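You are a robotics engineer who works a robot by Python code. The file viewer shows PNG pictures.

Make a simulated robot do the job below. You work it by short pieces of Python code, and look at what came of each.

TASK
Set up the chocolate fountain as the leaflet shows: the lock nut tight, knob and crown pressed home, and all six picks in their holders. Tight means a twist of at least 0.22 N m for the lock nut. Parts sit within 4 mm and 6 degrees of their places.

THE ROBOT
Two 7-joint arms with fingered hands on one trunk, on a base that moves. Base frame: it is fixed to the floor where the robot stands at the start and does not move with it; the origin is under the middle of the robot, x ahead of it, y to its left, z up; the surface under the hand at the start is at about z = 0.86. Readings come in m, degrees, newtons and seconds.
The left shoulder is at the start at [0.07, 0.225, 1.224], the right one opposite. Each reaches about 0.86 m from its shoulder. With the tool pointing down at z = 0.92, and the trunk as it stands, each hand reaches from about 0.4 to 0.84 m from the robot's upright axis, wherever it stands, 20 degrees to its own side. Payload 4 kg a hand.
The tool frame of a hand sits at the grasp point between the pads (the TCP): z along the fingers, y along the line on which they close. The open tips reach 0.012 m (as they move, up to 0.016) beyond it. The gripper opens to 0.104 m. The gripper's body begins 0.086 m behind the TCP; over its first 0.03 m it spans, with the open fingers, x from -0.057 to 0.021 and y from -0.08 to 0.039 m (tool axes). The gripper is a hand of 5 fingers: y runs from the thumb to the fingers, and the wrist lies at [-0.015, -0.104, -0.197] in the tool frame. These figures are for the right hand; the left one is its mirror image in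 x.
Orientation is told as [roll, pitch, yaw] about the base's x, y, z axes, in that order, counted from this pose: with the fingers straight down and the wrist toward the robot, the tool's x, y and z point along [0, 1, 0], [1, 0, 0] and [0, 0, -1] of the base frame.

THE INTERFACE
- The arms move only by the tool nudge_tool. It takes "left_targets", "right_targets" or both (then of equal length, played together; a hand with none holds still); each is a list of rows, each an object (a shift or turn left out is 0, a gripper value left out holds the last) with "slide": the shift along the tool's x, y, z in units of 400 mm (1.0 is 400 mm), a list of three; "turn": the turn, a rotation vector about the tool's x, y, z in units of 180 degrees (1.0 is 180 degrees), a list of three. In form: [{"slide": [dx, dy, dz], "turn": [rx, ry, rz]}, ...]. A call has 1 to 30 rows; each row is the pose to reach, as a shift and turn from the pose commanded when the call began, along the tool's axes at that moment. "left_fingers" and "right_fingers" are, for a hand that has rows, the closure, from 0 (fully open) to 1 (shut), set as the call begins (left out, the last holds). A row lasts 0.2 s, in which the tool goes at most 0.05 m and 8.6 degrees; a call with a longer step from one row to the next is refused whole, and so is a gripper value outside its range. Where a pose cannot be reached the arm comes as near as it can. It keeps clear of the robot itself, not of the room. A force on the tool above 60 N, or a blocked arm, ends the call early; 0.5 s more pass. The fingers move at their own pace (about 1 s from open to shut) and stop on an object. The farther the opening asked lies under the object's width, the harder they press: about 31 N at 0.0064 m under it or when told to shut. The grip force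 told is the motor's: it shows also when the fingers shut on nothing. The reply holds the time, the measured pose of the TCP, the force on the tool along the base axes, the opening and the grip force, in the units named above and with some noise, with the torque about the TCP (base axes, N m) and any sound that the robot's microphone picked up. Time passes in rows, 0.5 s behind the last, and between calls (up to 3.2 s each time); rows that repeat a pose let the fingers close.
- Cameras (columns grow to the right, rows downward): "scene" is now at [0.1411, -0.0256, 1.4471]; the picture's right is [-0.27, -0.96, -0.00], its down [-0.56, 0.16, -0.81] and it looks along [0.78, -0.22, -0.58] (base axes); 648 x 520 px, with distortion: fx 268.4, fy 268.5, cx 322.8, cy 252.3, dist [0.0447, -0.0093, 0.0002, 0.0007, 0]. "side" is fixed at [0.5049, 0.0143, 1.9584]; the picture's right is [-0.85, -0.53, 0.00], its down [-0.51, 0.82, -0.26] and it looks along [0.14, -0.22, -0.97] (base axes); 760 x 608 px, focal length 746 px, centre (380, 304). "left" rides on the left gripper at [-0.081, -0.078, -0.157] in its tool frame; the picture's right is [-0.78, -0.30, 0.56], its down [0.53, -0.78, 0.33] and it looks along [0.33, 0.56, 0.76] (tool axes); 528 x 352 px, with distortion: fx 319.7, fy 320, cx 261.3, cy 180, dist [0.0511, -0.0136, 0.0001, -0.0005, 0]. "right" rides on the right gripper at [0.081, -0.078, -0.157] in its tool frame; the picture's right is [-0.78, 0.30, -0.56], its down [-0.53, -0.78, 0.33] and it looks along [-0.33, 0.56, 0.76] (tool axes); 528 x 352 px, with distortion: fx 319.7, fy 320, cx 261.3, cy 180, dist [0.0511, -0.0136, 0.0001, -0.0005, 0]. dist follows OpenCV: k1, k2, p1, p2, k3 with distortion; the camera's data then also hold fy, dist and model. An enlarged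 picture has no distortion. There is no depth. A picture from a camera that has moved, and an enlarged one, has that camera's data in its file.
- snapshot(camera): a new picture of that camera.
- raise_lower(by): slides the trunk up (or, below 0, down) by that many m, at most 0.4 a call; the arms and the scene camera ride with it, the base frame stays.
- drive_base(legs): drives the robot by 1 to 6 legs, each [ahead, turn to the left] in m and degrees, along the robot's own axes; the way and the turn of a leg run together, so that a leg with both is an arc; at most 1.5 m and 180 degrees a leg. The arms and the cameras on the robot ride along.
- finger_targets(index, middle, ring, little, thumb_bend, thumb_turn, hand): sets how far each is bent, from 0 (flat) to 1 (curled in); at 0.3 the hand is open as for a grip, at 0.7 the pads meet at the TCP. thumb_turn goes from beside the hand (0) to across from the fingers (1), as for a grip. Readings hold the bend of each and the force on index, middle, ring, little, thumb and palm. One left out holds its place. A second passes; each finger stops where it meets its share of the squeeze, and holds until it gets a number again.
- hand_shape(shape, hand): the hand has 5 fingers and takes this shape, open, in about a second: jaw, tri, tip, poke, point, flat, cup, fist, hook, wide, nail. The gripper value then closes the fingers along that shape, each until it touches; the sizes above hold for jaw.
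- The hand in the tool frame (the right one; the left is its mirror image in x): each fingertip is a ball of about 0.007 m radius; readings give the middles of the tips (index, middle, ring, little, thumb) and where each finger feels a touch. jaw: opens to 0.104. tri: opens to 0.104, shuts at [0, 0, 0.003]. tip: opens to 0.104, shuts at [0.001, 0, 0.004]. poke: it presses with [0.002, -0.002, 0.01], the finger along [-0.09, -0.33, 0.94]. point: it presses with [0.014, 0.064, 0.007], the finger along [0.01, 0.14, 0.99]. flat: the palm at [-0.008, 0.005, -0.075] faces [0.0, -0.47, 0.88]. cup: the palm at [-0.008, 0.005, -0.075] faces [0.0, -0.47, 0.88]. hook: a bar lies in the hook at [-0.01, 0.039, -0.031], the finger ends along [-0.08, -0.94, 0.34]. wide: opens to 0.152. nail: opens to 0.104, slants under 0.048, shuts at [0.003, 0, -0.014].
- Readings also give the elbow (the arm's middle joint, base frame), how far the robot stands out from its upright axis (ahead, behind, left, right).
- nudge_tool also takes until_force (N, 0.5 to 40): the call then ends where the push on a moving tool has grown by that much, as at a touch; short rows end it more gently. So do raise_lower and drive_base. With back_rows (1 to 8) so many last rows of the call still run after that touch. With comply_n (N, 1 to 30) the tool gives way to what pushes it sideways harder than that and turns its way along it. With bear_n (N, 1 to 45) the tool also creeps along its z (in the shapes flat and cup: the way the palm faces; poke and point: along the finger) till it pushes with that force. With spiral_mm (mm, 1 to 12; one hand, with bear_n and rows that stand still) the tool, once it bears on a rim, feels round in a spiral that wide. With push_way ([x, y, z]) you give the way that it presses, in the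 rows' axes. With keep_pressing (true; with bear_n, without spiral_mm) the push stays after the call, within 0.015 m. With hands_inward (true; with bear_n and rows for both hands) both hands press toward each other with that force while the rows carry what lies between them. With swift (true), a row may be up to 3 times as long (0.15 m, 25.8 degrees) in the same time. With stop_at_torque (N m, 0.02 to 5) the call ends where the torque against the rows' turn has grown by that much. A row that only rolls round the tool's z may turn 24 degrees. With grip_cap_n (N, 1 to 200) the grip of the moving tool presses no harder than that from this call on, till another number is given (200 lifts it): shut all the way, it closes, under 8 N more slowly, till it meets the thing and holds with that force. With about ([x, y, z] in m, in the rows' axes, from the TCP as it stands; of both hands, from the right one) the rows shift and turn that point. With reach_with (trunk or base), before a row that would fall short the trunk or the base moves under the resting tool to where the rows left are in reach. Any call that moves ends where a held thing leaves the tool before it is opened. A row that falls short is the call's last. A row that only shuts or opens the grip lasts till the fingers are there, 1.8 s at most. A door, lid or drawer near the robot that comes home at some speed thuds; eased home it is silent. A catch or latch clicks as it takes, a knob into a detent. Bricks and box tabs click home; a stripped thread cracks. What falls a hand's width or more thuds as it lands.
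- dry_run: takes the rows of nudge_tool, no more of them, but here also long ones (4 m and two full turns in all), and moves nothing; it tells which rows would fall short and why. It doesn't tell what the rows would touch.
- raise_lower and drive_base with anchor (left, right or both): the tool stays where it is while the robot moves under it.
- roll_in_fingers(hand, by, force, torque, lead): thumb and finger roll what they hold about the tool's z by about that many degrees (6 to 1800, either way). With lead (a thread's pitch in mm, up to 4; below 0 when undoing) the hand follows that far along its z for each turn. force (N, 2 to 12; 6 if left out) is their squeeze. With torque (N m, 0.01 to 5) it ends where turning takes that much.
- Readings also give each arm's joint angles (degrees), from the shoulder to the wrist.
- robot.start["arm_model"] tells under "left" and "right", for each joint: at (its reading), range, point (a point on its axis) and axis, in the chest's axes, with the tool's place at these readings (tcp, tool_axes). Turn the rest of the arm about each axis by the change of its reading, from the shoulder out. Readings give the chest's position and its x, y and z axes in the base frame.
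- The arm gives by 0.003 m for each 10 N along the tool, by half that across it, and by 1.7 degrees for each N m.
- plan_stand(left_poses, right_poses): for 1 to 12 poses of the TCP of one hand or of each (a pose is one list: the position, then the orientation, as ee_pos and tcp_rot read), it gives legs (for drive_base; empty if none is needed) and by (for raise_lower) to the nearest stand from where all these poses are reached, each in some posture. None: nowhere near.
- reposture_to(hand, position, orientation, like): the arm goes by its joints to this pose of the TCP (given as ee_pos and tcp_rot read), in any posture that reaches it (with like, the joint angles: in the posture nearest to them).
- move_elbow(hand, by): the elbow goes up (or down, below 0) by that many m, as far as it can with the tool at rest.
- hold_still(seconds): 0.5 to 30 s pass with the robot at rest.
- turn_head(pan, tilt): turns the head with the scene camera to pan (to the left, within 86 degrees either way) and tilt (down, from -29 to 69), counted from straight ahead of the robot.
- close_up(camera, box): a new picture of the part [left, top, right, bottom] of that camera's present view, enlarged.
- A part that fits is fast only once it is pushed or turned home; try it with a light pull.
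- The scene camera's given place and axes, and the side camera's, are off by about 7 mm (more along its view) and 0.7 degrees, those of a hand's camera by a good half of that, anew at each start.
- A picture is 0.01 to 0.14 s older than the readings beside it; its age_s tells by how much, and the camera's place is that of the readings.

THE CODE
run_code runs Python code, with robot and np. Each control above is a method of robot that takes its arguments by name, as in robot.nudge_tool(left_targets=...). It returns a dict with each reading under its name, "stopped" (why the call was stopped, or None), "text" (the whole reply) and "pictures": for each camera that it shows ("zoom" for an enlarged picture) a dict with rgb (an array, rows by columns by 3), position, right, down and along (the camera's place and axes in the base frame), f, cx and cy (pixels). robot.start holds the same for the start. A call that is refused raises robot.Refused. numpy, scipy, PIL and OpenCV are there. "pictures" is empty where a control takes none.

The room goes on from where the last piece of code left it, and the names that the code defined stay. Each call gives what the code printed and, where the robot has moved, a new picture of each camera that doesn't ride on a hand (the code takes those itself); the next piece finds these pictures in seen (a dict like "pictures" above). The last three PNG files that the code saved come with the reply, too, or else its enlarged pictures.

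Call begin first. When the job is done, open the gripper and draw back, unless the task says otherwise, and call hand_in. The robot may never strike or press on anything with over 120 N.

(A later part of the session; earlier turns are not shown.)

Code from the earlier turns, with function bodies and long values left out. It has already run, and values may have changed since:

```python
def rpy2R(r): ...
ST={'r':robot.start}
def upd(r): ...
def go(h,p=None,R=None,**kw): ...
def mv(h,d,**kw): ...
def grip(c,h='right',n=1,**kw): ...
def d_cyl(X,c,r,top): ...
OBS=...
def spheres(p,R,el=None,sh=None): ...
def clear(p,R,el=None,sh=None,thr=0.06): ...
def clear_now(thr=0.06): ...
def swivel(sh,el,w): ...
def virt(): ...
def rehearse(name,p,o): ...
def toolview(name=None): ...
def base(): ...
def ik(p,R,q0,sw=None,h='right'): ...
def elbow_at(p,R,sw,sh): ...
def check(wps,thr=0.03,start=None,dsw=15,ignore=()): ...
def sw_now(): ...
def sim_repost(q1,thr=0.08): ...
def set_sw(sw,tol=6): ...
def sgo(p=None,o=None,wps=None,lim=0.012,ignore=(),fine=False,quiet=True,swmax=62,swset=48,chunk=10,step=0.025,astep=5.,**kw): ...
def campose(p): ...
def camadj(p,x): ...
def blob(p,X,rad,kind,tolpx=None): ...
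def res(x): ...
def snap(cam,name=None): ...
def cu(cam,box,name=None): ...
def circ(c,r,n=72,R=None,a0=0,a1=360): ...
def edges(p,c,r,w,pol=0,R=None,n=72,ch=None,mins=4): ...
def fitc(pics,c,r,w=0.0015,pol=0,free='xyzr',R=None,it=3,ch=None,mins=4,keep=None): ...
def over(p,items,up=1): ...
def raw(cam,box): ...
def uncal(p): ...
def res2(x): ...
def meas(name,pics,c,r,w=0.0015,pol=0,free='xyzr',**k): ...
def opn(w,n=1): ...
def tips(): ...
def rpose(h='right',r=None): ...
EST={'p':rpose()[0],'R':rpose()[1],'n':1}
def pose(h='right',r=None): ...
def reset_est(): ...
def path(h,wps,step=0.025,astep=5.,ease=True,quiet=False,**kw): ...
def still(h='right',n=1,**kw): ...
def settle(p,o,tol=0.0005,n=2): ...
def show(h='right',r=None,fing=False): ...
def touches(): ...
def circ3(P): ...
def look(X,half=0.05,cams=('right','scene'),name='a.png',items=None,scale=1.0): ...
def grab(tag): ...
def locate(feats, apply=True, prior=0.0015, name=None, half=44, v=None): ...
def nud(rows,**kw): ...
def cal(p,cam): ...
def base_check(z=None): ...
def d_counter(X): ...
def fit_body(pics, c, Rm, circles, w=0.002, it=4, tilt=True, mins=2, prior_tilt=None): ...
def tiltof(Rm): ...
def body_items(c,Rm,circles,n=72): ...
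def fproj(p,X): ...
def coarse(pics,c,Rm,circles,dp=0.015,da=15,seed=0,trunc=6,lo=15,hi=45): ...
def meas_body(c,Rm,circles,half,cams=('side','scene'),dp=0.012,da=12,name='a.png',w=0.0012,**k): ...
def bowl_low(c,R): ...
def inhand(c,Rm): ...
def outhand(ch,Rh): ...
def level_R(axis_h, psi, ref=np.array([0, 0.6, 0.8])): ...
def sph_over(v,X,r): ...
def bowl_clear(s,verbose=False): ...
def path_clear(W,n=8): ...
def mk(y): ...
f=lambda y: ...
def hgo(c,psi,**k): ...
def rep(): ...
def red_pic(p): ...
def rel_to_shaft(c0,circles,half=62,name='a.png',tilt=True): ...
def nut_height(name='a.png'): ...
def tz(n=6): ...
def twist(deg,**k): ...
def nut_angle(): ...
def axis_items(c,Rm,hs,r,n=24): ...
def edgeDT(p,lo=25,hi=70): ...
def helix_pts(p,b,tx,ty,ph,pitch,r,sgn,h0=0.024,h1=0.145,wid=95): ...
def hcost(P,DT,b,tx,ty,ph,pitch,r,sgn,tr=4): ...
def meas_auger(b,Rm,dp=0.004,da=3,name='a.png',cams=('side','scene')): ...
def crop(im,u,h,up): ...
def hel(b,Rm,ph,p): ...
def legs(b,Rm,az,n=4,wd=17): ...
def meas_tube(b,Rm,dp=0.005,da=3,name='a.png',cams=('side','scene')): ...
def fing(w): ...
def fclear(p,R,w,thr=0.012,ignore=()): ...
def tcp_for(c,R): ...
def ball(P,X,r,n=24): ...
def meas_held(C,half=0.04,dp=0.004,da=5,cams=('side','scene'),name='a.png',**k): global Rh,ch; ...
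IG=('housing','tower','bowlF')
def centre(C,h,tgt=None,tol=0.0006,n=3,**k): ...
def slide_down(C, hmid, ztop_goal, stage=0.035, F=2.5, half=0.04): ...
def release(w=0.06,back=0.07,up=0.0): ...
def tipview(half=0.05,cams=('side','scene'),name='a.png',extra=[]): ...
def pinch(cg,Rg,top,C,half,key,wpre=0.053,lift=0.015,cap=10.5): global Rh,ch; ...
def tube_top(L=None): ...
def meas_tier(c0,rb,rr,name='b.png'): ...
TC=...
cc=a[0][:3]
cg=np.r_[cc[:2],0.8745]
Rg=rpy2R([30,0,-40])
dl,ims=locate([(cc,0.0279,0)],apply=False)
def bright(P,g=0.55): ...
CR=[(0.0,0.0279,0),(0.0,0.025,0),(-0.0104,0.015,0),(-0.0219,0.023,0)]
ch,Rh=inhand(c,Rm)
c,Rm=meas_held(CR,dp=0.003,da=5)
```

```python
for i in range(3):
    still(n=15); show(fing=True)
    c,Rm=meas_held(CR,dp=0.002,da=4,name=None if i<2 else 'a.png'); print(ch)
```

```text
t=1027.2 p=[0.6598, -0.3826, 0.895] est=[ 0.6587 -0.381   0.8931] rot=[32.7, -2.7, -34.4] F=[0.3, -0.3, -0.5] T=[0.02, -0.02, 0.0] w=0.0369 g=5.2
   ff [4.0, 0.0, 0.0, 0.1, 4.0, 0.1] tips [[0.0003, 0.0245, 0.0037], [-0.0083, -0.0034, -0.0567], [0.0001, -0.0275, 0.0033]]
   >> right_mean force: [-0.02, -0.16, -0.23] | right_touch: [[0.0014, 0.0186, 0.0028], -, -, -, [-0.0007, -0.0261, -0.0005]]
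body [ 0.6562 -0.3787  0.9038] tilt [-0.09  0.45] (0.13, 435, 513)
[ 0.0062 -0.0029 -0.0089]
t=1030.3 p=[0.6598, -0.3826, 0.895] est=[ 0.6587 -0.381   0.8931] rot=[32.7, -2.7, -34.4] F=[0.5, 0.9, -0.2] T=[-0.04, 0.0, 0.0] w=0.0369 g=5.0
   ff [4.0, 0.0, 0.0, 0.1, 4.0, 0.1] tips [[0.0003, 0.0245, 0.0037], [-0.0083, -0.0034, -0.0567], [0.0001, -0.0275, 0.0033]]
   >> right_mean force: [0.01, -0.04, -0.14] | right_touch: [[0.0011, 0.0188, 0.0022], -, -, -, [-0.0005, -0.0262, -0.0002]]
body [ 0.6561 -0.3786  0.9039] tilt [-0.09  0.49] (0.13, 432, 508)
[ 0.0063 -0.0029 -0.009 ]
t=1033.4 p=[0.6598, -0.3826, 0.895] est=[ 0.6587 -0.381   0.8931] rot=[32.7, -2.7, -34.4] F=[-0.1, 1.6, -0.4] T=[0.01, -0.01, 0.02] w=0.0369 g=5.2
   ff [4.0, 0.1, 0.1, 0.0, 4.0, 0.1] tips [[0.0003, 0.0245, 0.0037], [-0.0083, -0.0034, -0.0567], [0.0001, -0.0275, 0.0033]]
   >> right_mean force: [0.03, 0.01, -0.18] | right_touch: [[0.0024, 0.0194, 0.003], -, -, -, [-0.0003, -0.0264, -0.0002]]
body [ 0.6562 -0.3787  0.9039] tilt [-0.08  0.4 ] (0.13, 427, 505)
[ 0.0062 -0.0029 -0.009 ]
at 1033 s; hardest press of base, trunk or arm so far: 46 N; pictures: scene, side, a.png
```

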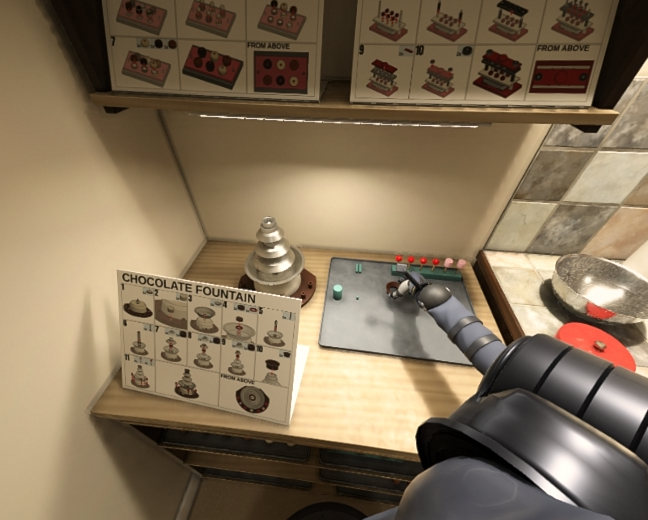

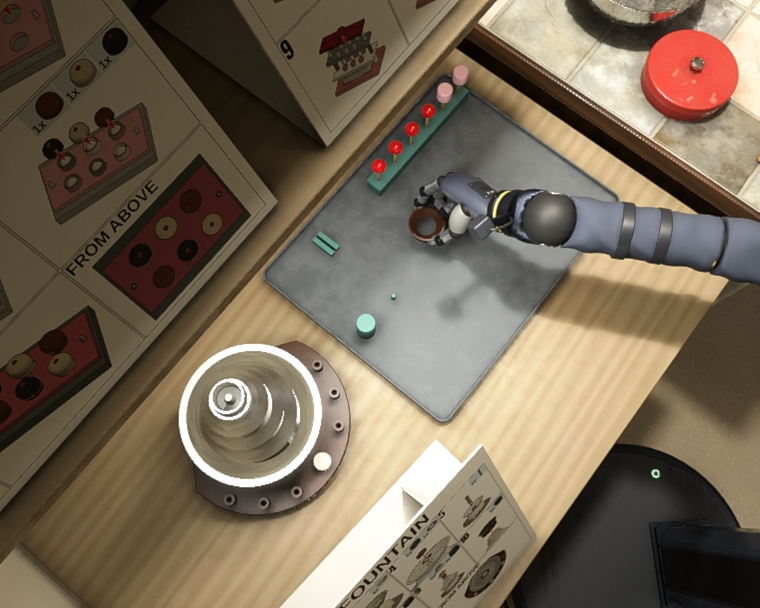

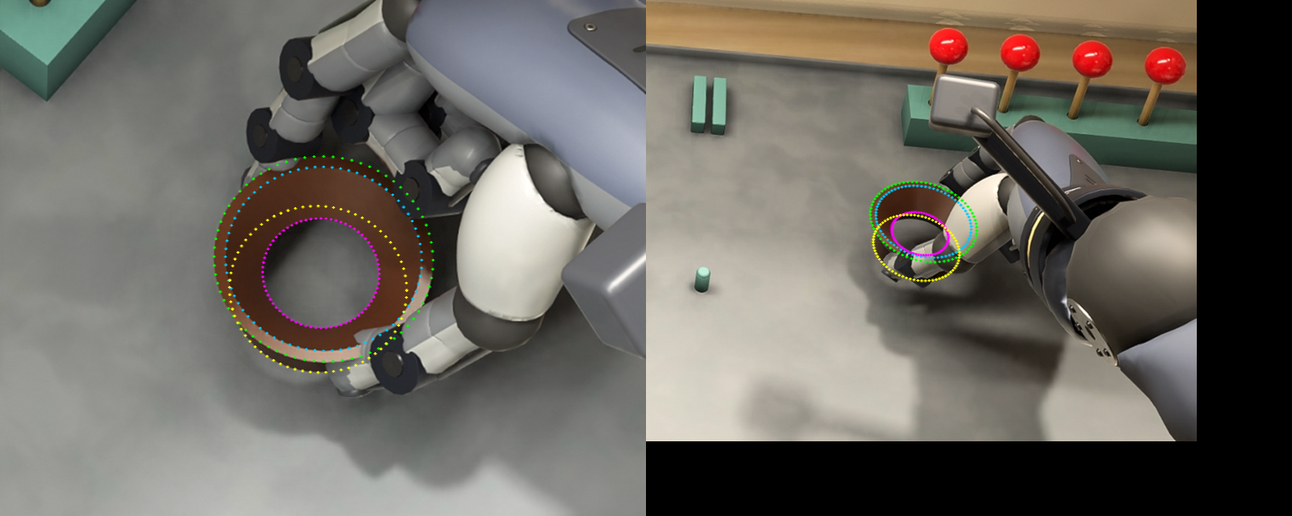

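```python
r=hgo([0.655,-0.37,0.98],5,step=0.012); r=hgo([0.66,-0.26,1.09],22,step=0.015); show(fing=True); r=hgo([0.69,-0.11,1.168],35,step=0.015); show(fing=True)
r=hgo([TC[0],TC[1],1.166],42,step=0.012); print(clear_now(),sw_now())
c,Rm=meas_held(CR,name=None); print(ch); TC=tube_top()
r=hgo([TC[0],TC[1],1.1545],42,ignore=IG+('tier3',),step=0.004,astep=1.5,until_force=2)
e=centre(CR,0.022,tol=0.0005)
c,Rm=meas_held(CR,dp=0.002,da=3); show(fing=True)
```

```text
t=1041.3 p=[0.6633, -0.2611, 1.0788] est=[ 0.6632 -0.2612  1.0792] rot=[32.8, -2.4, -12.7] F=[0.3, -0.7, -0.3] T=[-0.05, 0.0, 0.01] w=0.036 g=5.4
   ff [7.7, 0.0, 0.0, 0.1, 7.9, 0.0] tips [[-0.0005, 0.0229, 0.0039], [-0.0075, -0.0031, -0.0589], [0.0001, -0.0275, 0.0033]]
   >> right_touch: [[0.0001, 0.0195, 0.0048], -, -, -, [-0.0001, -0.0254, 0.001]]
t=1045.5 p=[0.6936, -0.1104, 1.1563] est=[ 0.6934 -0.1104  1.157 ] rot=[32.8, -2.4, 0.2] F=[-0.3, 0.4, -0.3] T=[-0.01, 0.0, 0.04] w=0.0372 g=4.6
   ff [4.3, 0.1, 0.1, 0.0, 4.3, 0.0] tips [[-0.0001, 0.024, 0.0036], [-0.0087, -0.0033, -0.0576], [0.0001, -0.0275, 0.0033]]
   >> right_touch: [[0.0015, 0.0197, 0.0045], -, -, -, [-0.0002, -0.0253, 0.0014]]
Traceback (most recent call last):
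  File "code153", line 2, in <module>
    r=hgo([TC[0],TC[1],1.166],42,step=0.012); print(clear_now(),sw_now())
  File "code59", line 2, in hgo
    R=level_R(Rh[:,2],psi); k.setdefault('ignore',('housing',)); return sgo(np.array(c)-R@ch,R,**k)
                                                                        ~~~^^^^^^^^^^^^^^^^^^^^^^^^
  File "code29", line 12, in sgo
    if any(v[0]<(lim if k!='reach' else 0) for k,v in w.items()): raise RuntimeError(f'not clear {w}')
                                                                  ^^^^^^^^^^^^^^^^^^^^^^^^^^^^^^^^^^^^
RuntimeError: not clear {'leaf': (0.009, 'fore')}
at 1045 s; hardest press of base, trunk or arm so far: 46 N; pictures: scene, side
```

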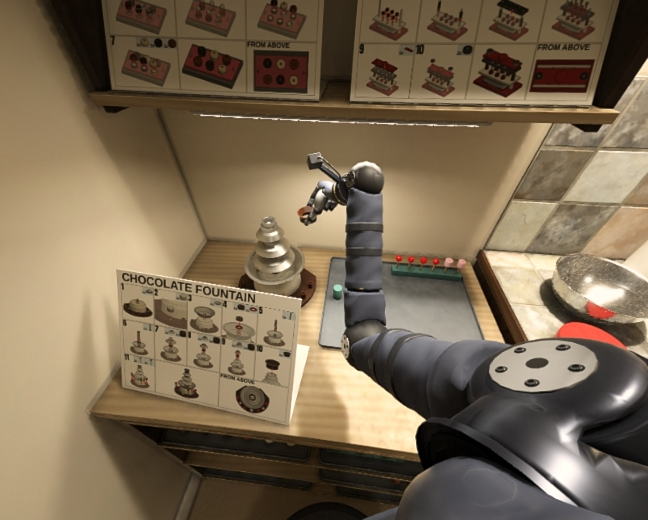

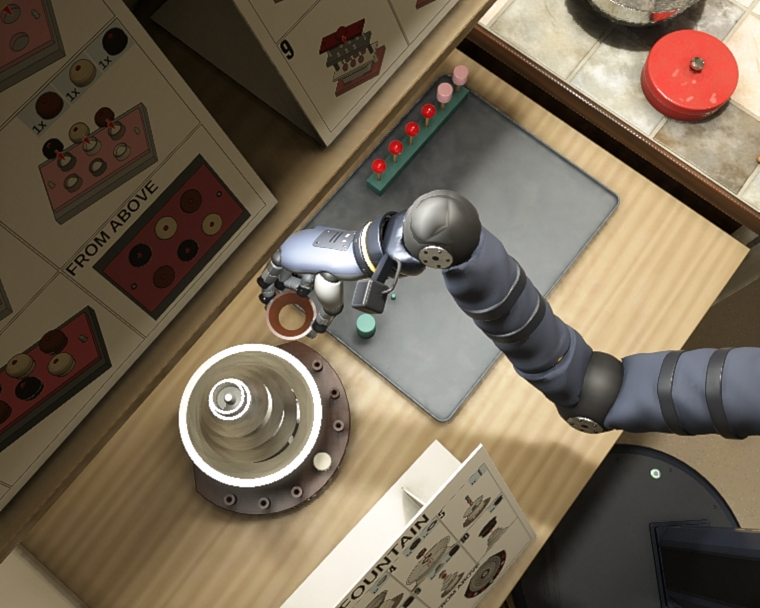

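```python
print(sw_now(), ST['r']['right_joint angles'], ST['r']['right_elbow'] if 'right_elbow' in ST['r'] else None)
print(robot.start['arm_model']['right'].keys() if isinstance(robot.start['arm_model']['right'],dict) else '')
print([l for l in ST['r']['text'].split('\n') if 'allow' in l or 'elbow' in l])
```

```text
-11.049978584332584 [37.7, 6.3, 26.1, 101.1, 10.7, -92.7, 21.1] [0.3558, -0.2309, 1.0944]
dict_keys(['at', 'range', 'point', 'axis', 'slides', 'tcp', 'tool_axes'])
['left_elbow: [-0.3187, -0.0117, 1.1021]', 'right_elbow: [0.3558, -0.2309, 1.0944]', "right joints allow a turn about the tool's z of: [160.0, -150.0]"]
at 1045 s; hardest press of base, trunk or arm so far: 46 N; pictures: none, as the robot has not moved
```

```python
for c_,psi in [([0.68,-0.16,1.14],30),([0.67,-0.21,1.115],26),([0.66,-0.26,1.09],22)]:
    r=hgo(c_,psi,step=0.012); print(sw_now(),r['right_joint angles'],r['right_elbow'],r['right_finger forces'])
    if sw_now()>12: break
print(robot.start['arm_model']['right']['range'])
```

```text
-1.379979459031875 [27.6, 13.2, 26.3, 106.3, 17.4, -89.6, 27.7] [0.3376, -0.2903, 1.0716] [4.3, 0.0, 0.0, 0.0, 4.4, 0.0]
-0.47450439850623505 [21.0, 13.5, 32.4, 109.6, 19.2, -87.8, 26.8] [0.3122, -0.3142, 1.0521] [4.3, 0.1, 0.1, 0.0, 4.4, 0.0]
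0.6392855957488256 [14.9, 13.2, 38.8, 111.6, 21.3, -85.1, 25.3] [0.2836, -0.3304, 1.0431] [4.1, 0.0, 0.0, 0.0, 4.1, 0.0]
[[-66.0, 170.0], [-23.0, 147.0], [-147.0, 147.0], [2.0, 144.0], [-164.0, 164.0], [-115.0, 115.0], [-172.0, 172.0]]
at 1051 s; hardest press of base, trunk or arm so far: 46 N; pictures: scene, side
```

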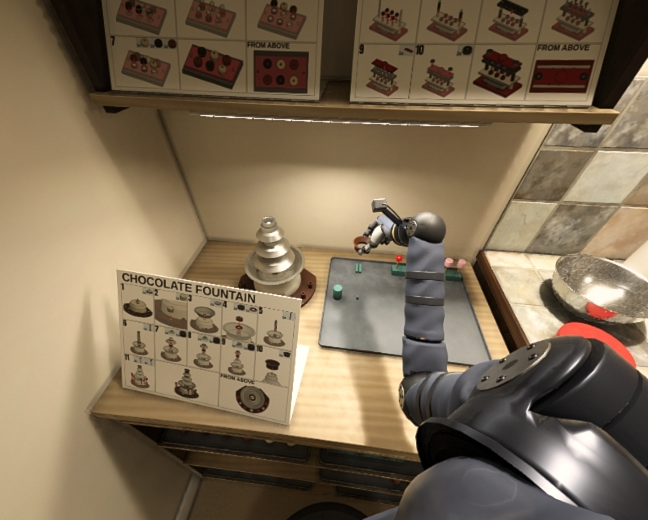

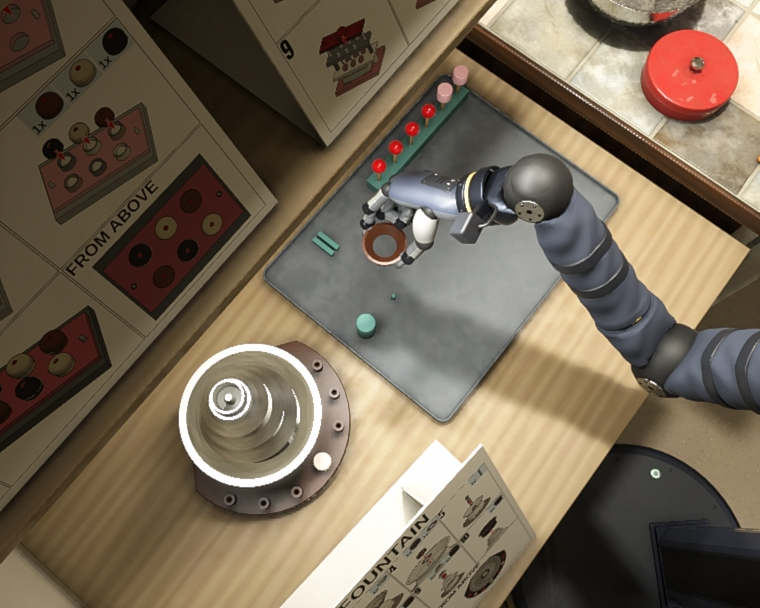

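```python
r=upd(robot.move_elbow(hand='right',by=0.012)); print(sw_now(),r['right_joint angles'],r['right_elbow'],r['right_finger forces'])
if sw_now()>5:
    set_sw(42); r=ST['r']; print(sw_now(),r['right_joint angles'],r['right_elbow'],r['right_finger forces'])
show(fing=True)
```

```text
15.981862102761662 [7.5, 23.3, 31.8, 111.6, 27.7, -79.8, 37.2] [0.2796, -0.4009, 1.0514] [4.1, 0.0, 0.0, 0.0, 4.1, 0.0]
43.49906070411731 [-4.3, 43.0, 21.8, 111.6, 36.6, -67.2, 57.8] [0.2865, -0.5026, 1.1101] [4.0, 0.1, 0.1, 0.0, 4.3, 0.0]
t=1052.9 p=[0.6628, -0.2616, 1.0798] est=[ 0.6632 -0.261   1.0794] rot=[33.0, -2.4, -12.7] F=[-0.2, -0.5, 0.1] T=[0.04, -0.01, 0.01] w=0.0375 g=5.3
   ff [4.0, 0.1, 0.1, 0.0, 4.3, 0.0] tips [[-0.0001, 0.024, 0.0036], [-0.0087, -0.0033, -0.0576], [0.0001, -0.0275, 0.0033]]
   >> right_touch: [[0.0007, 0.0201, 0.0039], -, -, -, [0.0006, -0.0248, 0.0007]]
at 1053 s; hardest press of base, trunk or arm so far: 46 N; pictures: scene, side
```

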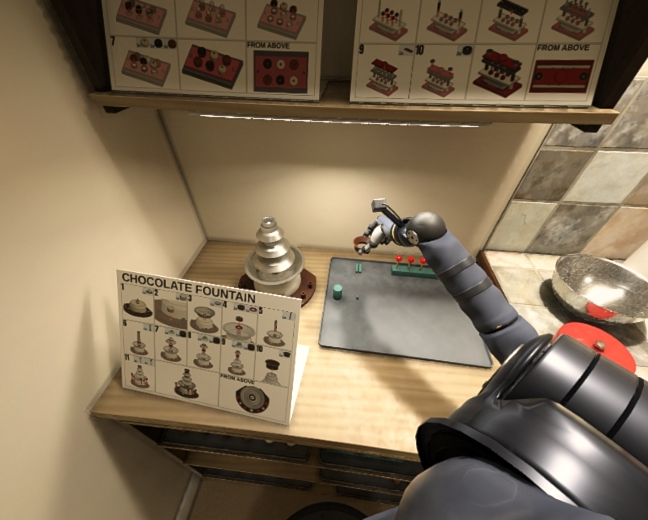

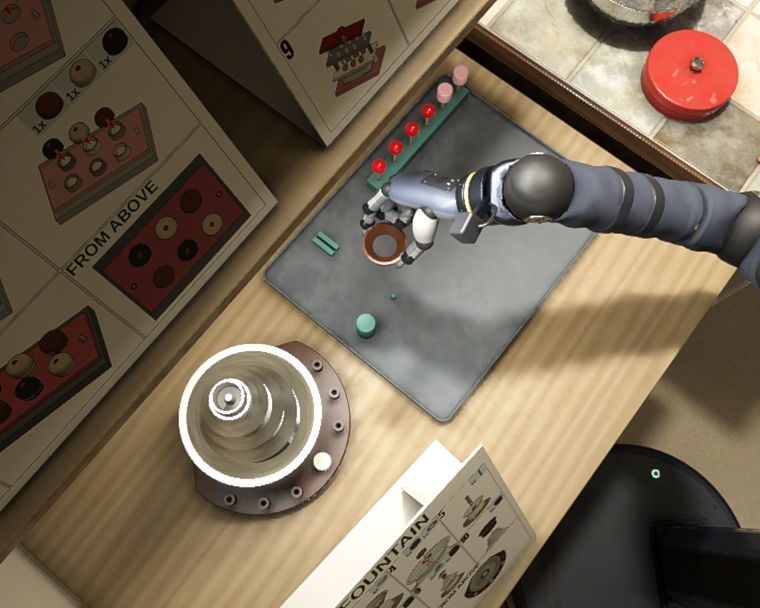

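```python
for c_,psi in [([0.675,-0.185,1.13],28),([0.69,-0.11,1.168],35),([0.70,-0.05,1.167],39),([TC[0],TC[1],1.166],42)]:
    r=hgo(c_,psi,step=0.012); print(sw_now(),r['right_joint angles'],r['right_finger forces'],clear_now())
    if 5<sw_now()<25: set_sw(40)
c,Rm=meas_held(CR,name=None); print(ch); TC=tube_top()
r=hgo([TC[0],TC[1],1.1545],42,ignore=IG+('tier3',),step=0.004,astep=1.5,until_force=2)
e=centre(CR,0.022,tol=0.0005)
c,Rm=meas_held(CR,dp=0.002,da=3); show(fing=True)
```

```text
40.91992350374971 [12.7, 44.5, 8.4, 108.3, 36.7, -73.0, 58.9] [4.2, 0.1, 0.1, 0.0, 4.4, 0.0] {}
36.76719549652929 [30.1, 41.1, -3.3, 101.3, 37.8, -76.9, 55.4] [4.2, 0.0, 0.1, 0.0, 4.3, 0.0] {}
33.88013212854991 [38.8, 35.1, -10.6, 93.1, 35.4, -75.1, 52.4] [4.1, 0.0, 0.0, 0.1, 4.4, 0.0] {'shelf': (0.053, 'fore')}
31.579040608834177 [44.7, 30.0, -14.7, 85.6, 34.1, -73.1, 50.0] [4.2, 0.1, 0.1, 0.0, 4.3, 0.0] {'shelf': (0.049, 'fore'), 'tower': (0.04, 'ringf')}
body [0.7076 0.0004 1.1669] tilt [0.48 0.74] (0.12, 411, 501)
[ 0.0069 -0.0034 -0.0098]
tube top (array([0.7079, 0.0005, 1.129 , 0.019 ]), 0.12, 71)
body [0.7083 0.0008 1.1541] tilt [-0.05  0.15] (0.12, 396, 489)
   ref [0.7083 0.0007 1.1321] d [-0.0005 -0.0002]
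body [0.7084 0.0008 1.154 ] tilt [0.01 0.17] (0.12, 397, 495)
   ref [0.7084 0.0008 1.132 ] d [-0.0005 -0.0002]
body [0.7076 0.0011 1.1536] tilt [-0.06  0.31] (0.11, 415, 482)
   ref [0.7077 0.0009 1.1316] d [ 0.0002 -0.0004]
body [0.7077 0.0011 1.1534] tilt [-0.09  0.23] (0.11, 414, 485)
t=1063.3 p=[0.71, 0.001, 1.1438] est=[0.711  0.0004 1.1431] rot=[33.3, -3.1, 7.3] F=[0.1, 1.0, -0.1] T=[-0.02, 0.02, 0.0] w=0.0375 g=4.4
   ff [4.2, 0.1, 0.1, 0.0, 4.2, 0.0] tips [[-0.0001, 0.024, 0.0036], [-0.0087, -0.0033, -0.0576], [0.0001, -0.0275, 0.0033]]
   >> right_touch: [[0.0006, 0.0204, 0.004], -, -, -, [0.0, -0.025, 0.0019]]
at 1063 s; hardest press of base, trunk or arm so far: 46 N; pictures: scene, side, a.png
```

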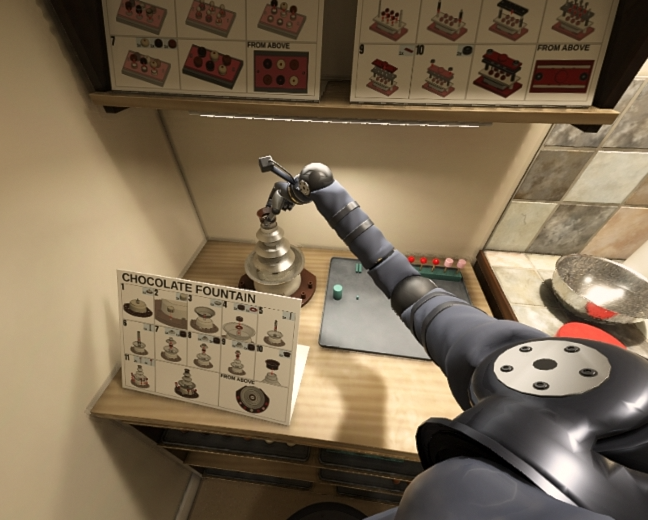

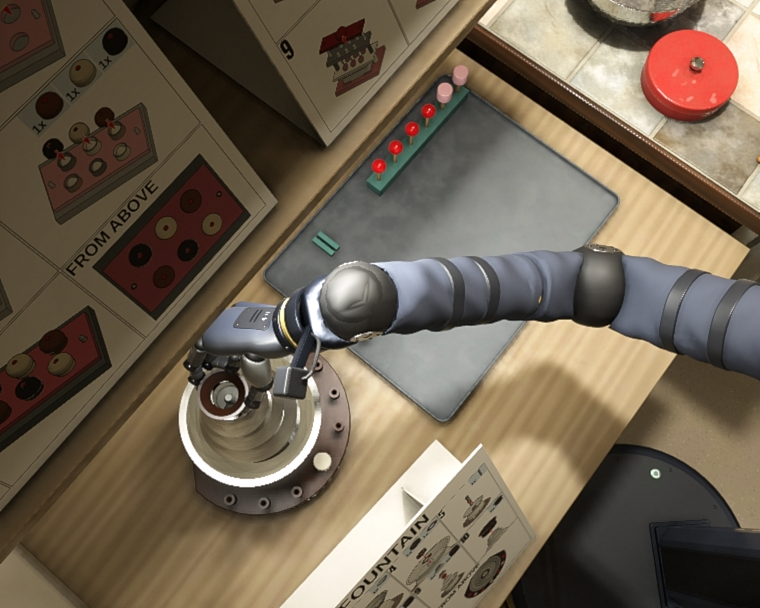

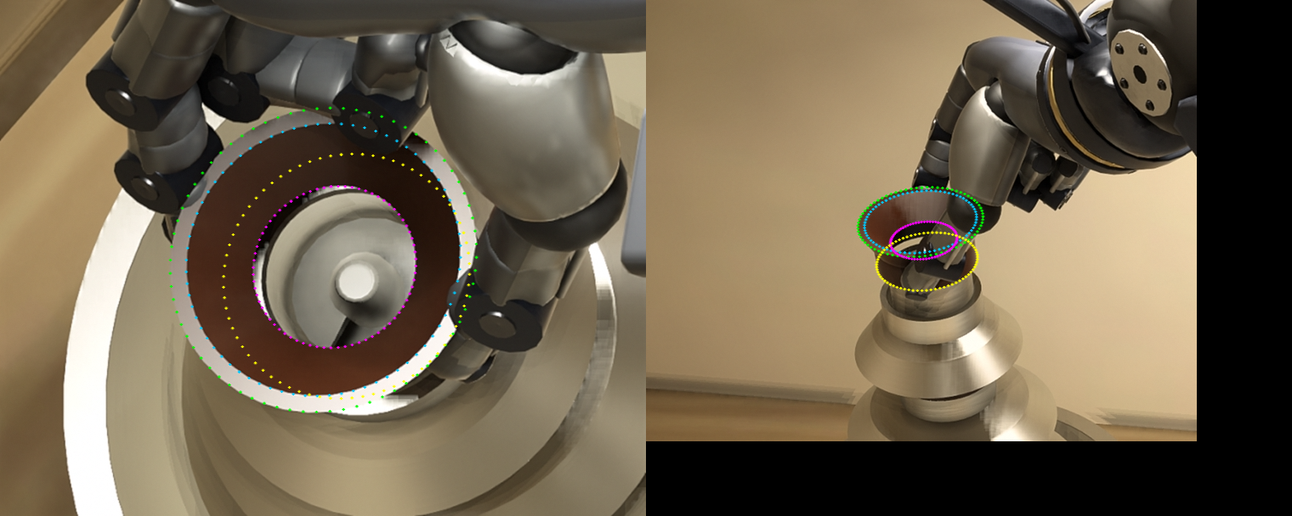

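```python
r=mv('right',[0,-0.0002,-0.013],step=0.001,until_force=2.0); show(fing=True)
c,Rm=meas_held(CR,dp=0.002,da=5); print(ch,c-Rm[:,2]*0.0219)
```

```text
t=1066.9 p=[0.7097, -0.0002, 1.1306] est=[0.7108 0.0002 1.1301] rot=[33.3, -3.1, 7.3] F=[1.4, 0.8, 0.9] T=[0.01, 0.0, 0.02] w=0.0376 g=5.2
   >> right_touch: [[0.0005, 0.0203, 0.004], -, -, -, [0.0009, -0.0251, 0.0025]]
t=1066.9 p=[0.7097, -0.0002, 1.1306] est=[0.7108 0.0002 1.1301] rot=[33.3, -3.1, 7.3] F=[1.4, 0.8, 0.9] T=[0.01, 0.0, 0.02] w=0.0376 g=5.2
   ff [4.5, 0.1, 0.1, 0.0, 4.0, 0.0] tips [[-0.0001, 0.024, 0.0036], [-0.0087, -0.0033, -0.0576], [0.0001, -0.0275, 0.0033]]
   >> right_touch: [[0.0005, 0.0203, 0.004], -, -, -, [0.0009, -0.0251, 0.0025]]
body [0.7071 0.0008 1.1412] tilt [-0.29  0.58] (0.1, 429, 507)
[ 0.0072 -0.003  -0.0088] [0.7072 0.0006 1.1193]
at 1067 s; hardest press of base, trunk or arm so far: 46 N; pictures: scene, side, a.png
```

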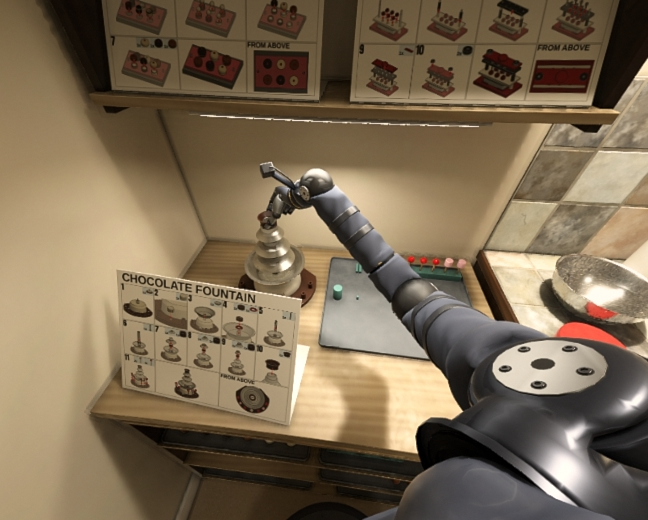

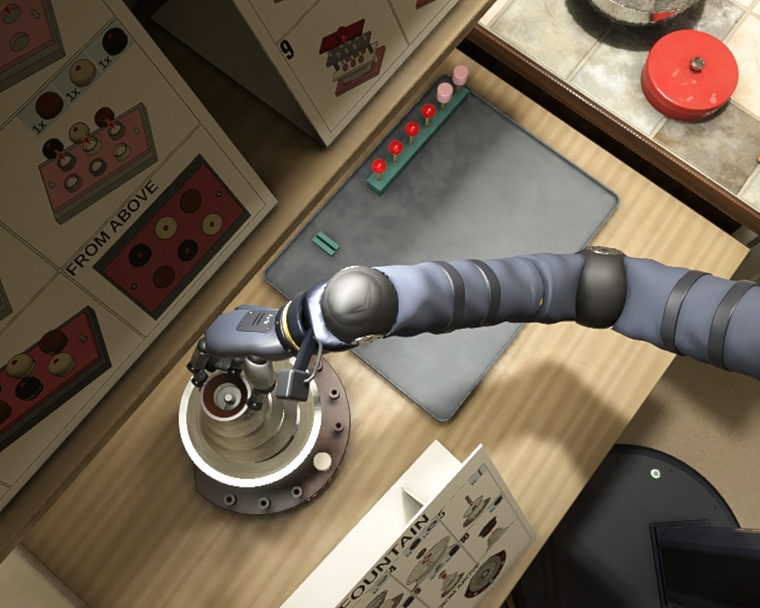

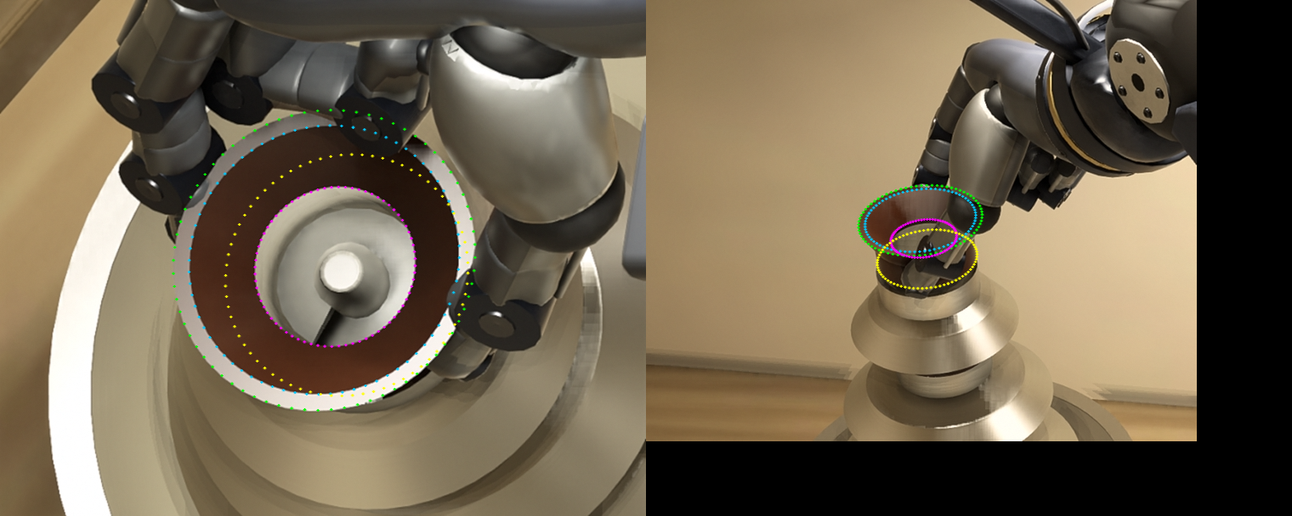

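```python
opn(0.074); show(fing=True)
r=mv('right',[0,0,0.026],step=0.004,until_force=2,quiet=True); show()
cK,RK=meas_body(np.r_[TC,1.141],np.eye(3),CR,0.04,dp=0.002,da=3,name='b.png')
opn(0.028); Rp=rpy2R([30,0,7]); 
cgp=np.r_[cK[:2],1.153]
r=sgo(tcp_for(cgp,Rp),Rp,ignore=IG+('tier3',),step=0.004,astep=1.5,quiet=False); show(fing=True); print(clear_now())
L=tipview(0.035)
```

```text
t=1068.6 p=[0.7095, -0.0001, 1.1308] est=[0.7108 0.0002 1.1301] rot=[33.3, -3.1, 7.3] F=[0.1, 0.3, 0.0] T=[-0.03, 0.01, -0.01] w=0.0734 g=0.0
   ff [0.0, 0.0, 0.0, 0.0, 0.0, 0.0] tips [[0.0002, 0.0429, 0.004], [-0.0091, -0.0041, -0.0474], [-0.0007, -0.045, 0.003]]
   >> right_mean force: [0.28, 0.06, 0.04]
t=1070.8 p=[0.7113, 0.0014, 1.1558] est=[0.7109 0.0003 1.1561] rot=[33.3, -3.1, 7.3] F=[0.6, 0.8, 0.7] T=[0.01, -0.03, 0.01] w=0.0734 g=0.1
body [0.7072 0.0008 1.1387] tilt [-0.13 -0.01] (0.09, 457, 537)
t=1073.6 p=[0.7068, 0.0, 1.1561] est=[ 0.7074 -0.0008  1.156 ] rot=[30.1, 0.1, 6.9] F=[0.5, -0.6, 0.7] T=[-0.01, 0.03, -0.03] w=0.026 g=0.0
t=1073.6 p=[0.7068, 0.0, 1.1561] est=[ 0.7074 -0.0008  1.156 ] rot=[30.1, 0.1, 6.9] F=[0.5, -0.6, 0.7] T=[-0.01, 0.03, -0.03] w=0.026 g=0.0
   ff [0.0, 0.1, 0.0, 0.0, 0.0, 0.1] tips [[0.0001, 0.0194, 0.0043], [-0.0091, -0.0045, -0.0468], [0.0001, -0.0214, 0.0023]]
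{'shelf': (0.04, 'fore'), 'tower': (0.042, 'ringf')}
at 1074 s; hardest press of base, trunk or arm so far: 46 N; pictures: scene, side, b.png, a.png
```

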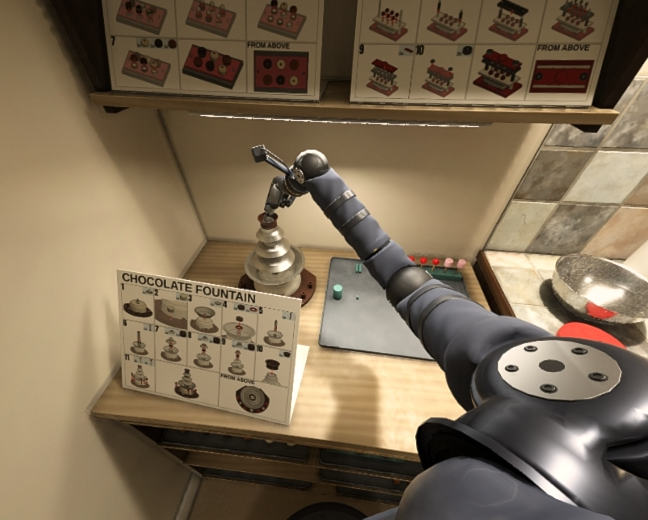

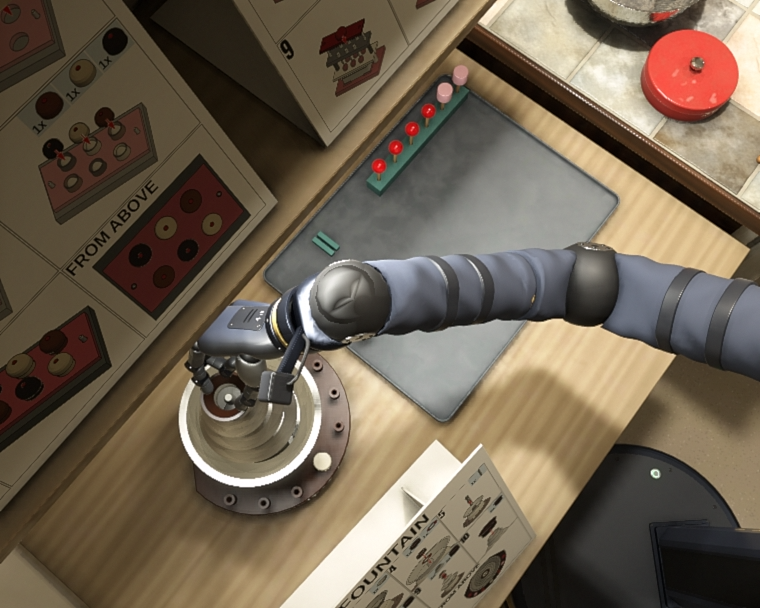

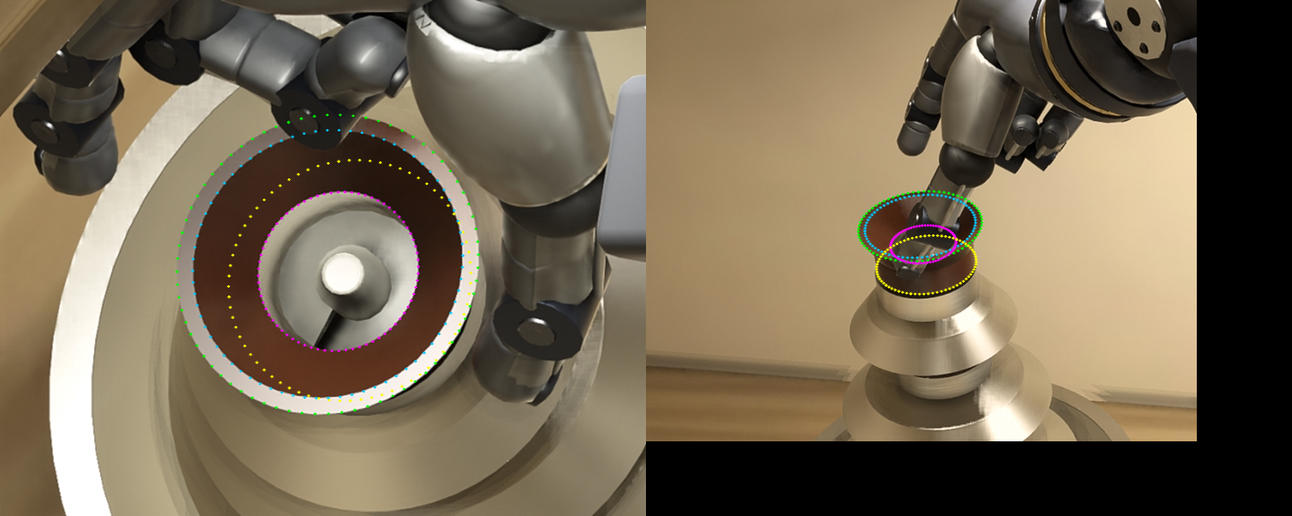

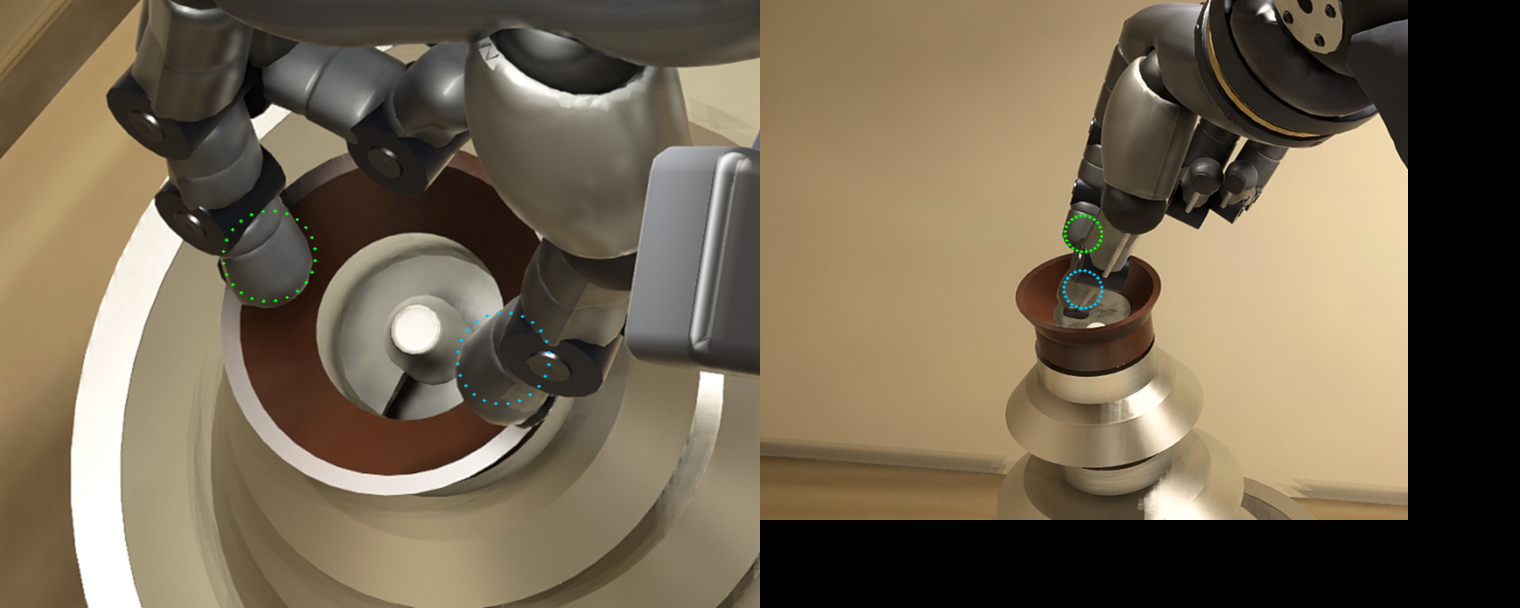

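```python
r=mv('right',[0.0005,-0.0003,-0.018],step=0.0015,until_force=3); show(fing=True)
r=mv('right',[0,0,-0.005],step=0.0005,until_force=8); show(fing=True)
c,Rm=meas_body(cK,np.eye(3),CR,0.04,dp=0,name='a.png')
```

```text
t=1075.9 p=[0.7077, -0.0018, 1.1515] est=[ 0.7075 -0.0009  1.1515] rot=[30.1, 0.1, 7.0] F=[-0.6, 0.7, 1.3] T=[-0.03, 0.03, -0.06] w=0.0273 g=0.0
   >> stopped in row 9 (right hand): the force on the tool changed by as much as was asked; the commanded pose now lies on the row's line, as far along as the tool got | right_touch: [-, -, -, -, [-0.0047, -0.0241, 0.012]]
t=1075.9 p=[0.7077, -0.0018, 1.1515] est=[ 0.7075 -0.0009  1.1515] rot=[30.1, 0.1, 7.0] F=[-0.6, 0.7, 1.3] T=[-0.03, 0.03, -0.06] w=0.0273 g=0.0
   ff [0.2, 0.0, 0.0, 0.0, 1.0, 0.1] tips [[-0.0007, 0.021, 0.0042], [-0.0091, -0.0045, -0.0468], [0.0001, -0.0214, 0.0023]]
   >> stopped in row 9 (right hand): the force on the tool changed by as much as was asked; the commanded pose now lies on the row's line, as far along as the tool got | right_touch: [-, -, -, -, [-0.0047, -0.0241, 0.012]]
t=1078.7 p=[0.7076, -0.0018, 1.1511] est=[ 0.7075 -0.0009  1.1465] rot=[30.3, 0.1, 6.9] F=[-1.0, -0.9, 8.0] T=[-0.04, 0.14, 0.0] w=0.0286 g=0.0
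   >> right_touch: [[-0.0049, 0.0252, 0.0071], -, -, -, [-0.005, -0.0242, 0.0104]]
t=1078.7 p=[0.7076, -0.0018, 1.1511] est=[ 0.7075 -0.0009  1.1465] rot=[30.3, 0.1, 6.9] F=[-1.0, -0.9, 8.0] T=[-0.04, 0.14, 0.0] w=0.0286 g=0.0
   ff [0.9, 0.1, 0.0, 0.0, 7.3, 0.0] tips [[-0.0004, 0.0202, 0.0039], [-0.0091, -0.0045, -0.0468], [0.0011, -0.0219, 0.0032]]
   >> right_touch: [[-0.0049, 0.0252, 0.0071], -, -, -, [-0.005, -0.0242, 0.0104]]
body [0.7067 0.0005 1.1399] tilt [-4.15 -0.83] (0.12, 406, 485)
at 1079 s; hardest press of base, trunk or arm so far: 46 N; pictures: scene, side, a.png
```

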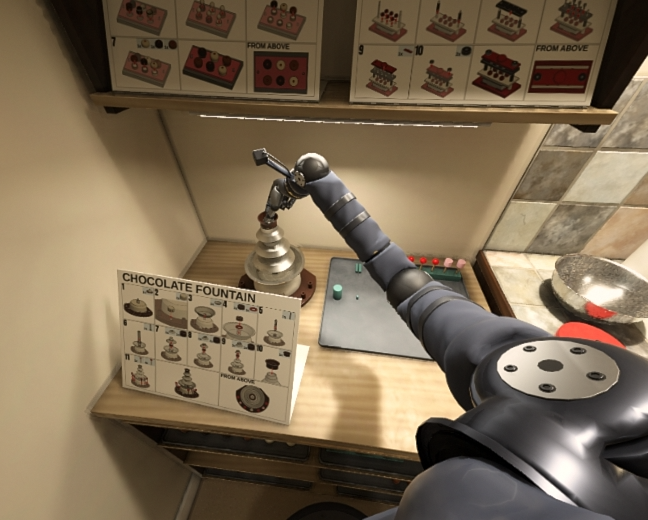

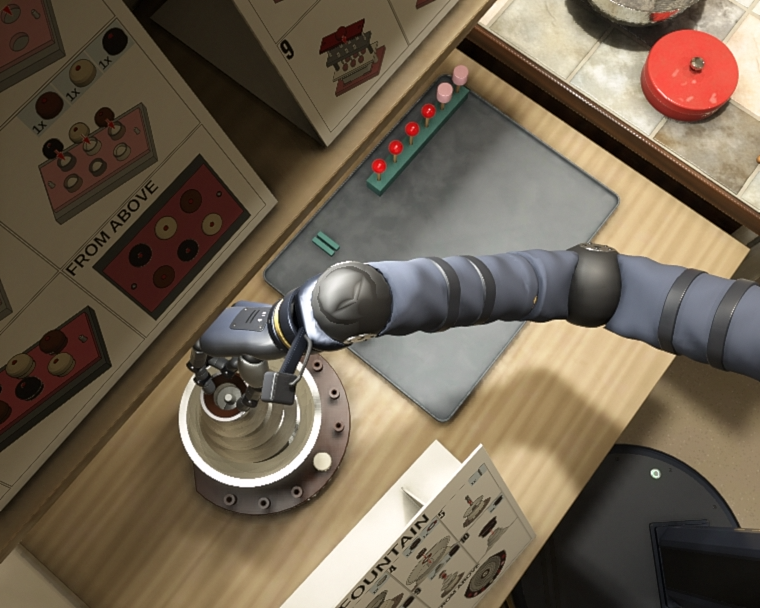

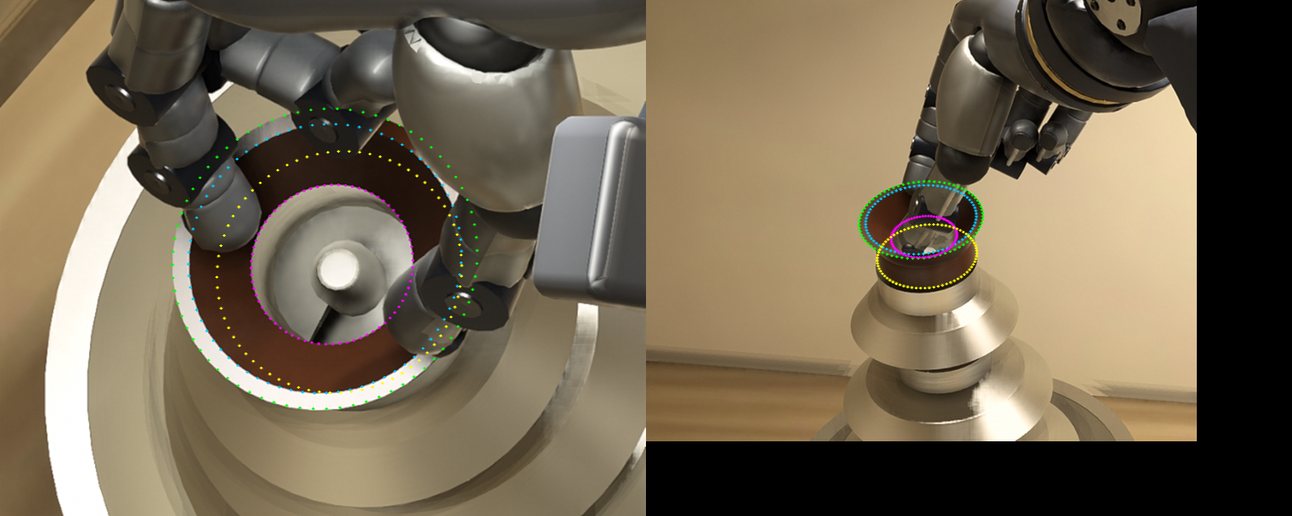

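```python
r=mv('right',[0,0,0.010],step=0.002,quiet=True); show(fing=True)
cK,RK=meas_body(cK,np.eye(3),CR,0.04,dp=0,name='b.png')
opn(0.017); show(fing=True)
Rp=rpy2R([30,2.5,7]); T=np.array(ST['r']['right_fingertips']); 
mid=(T[0]+T[4])/2; print(mid,(Rp@T[0])[2],(Rp@T[4])[2])
r=sgo(np.r_[cK[:2],1.150]-Rp@mid,Rp,ignore=IG+('tier3',),step=0.004,astep=1.5,quiet=False)
L=tipview(0.035)
```

```text
t=1080.6 p=[0.7069, -0.0015, 1.1546] est=[ 0.7074 -0.001   1.1562] rot=[30.0, 0.1, 7.0] F=[-0.7, 0.3, 0.6] T=[-0.01, 0.02, -0.02] w=0.0296 g=0.1
   ff [0.0, 0.0, 0.1, 0.0, 0.0, 0.1] tips [[0.0007, 0.0218, 0.0035], [-0.0091, -0.0045, -0.0468], [-0.001, -0.0225, 0.0033]]
body [0.7075 0.0003 1.1387] tilt [-0.12  0.03] (0.1, 426, 496)
t=1081.9 p=[0.7069, -0.0015, 1.1545] est=[ 0.7074 -0.001   1.1562] rot=[30.0, 0.1, 7.0] F=[0.0, 0.9, 0.0] T=[-0.01, -0.02, 0.0] w=0.0186 g=0.1
   ff [0.0, 0.1, 0.0, 0.1, 0.1, 0.1] tips [[0.0007, 0.0117, 0.0035], [-0.009, -0.0041, -0.048], [0.0001, -0.0128, 0.0018]]
   >> right_mean force: [0.04, 0.06, -0.05]
[ 0.0004 -0.0006  0.0027] -0.003188883942855218 -0.0009490814817366027
t=1082.9 p=[0.7084, -0.0027, 1.1515] est=[ 0.7084 -0.0015  1.152 ] rot=[30.3, 2.4, 6.9] F=[1.0, 0.8, -0.1] T=[-0.03, -0.01, -0.03] w=0.0193 g=0.1
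at 1083 s; hardest press of base, trunk or arm so far: 46 N; pictures: scene, side, b.png, a.png
```

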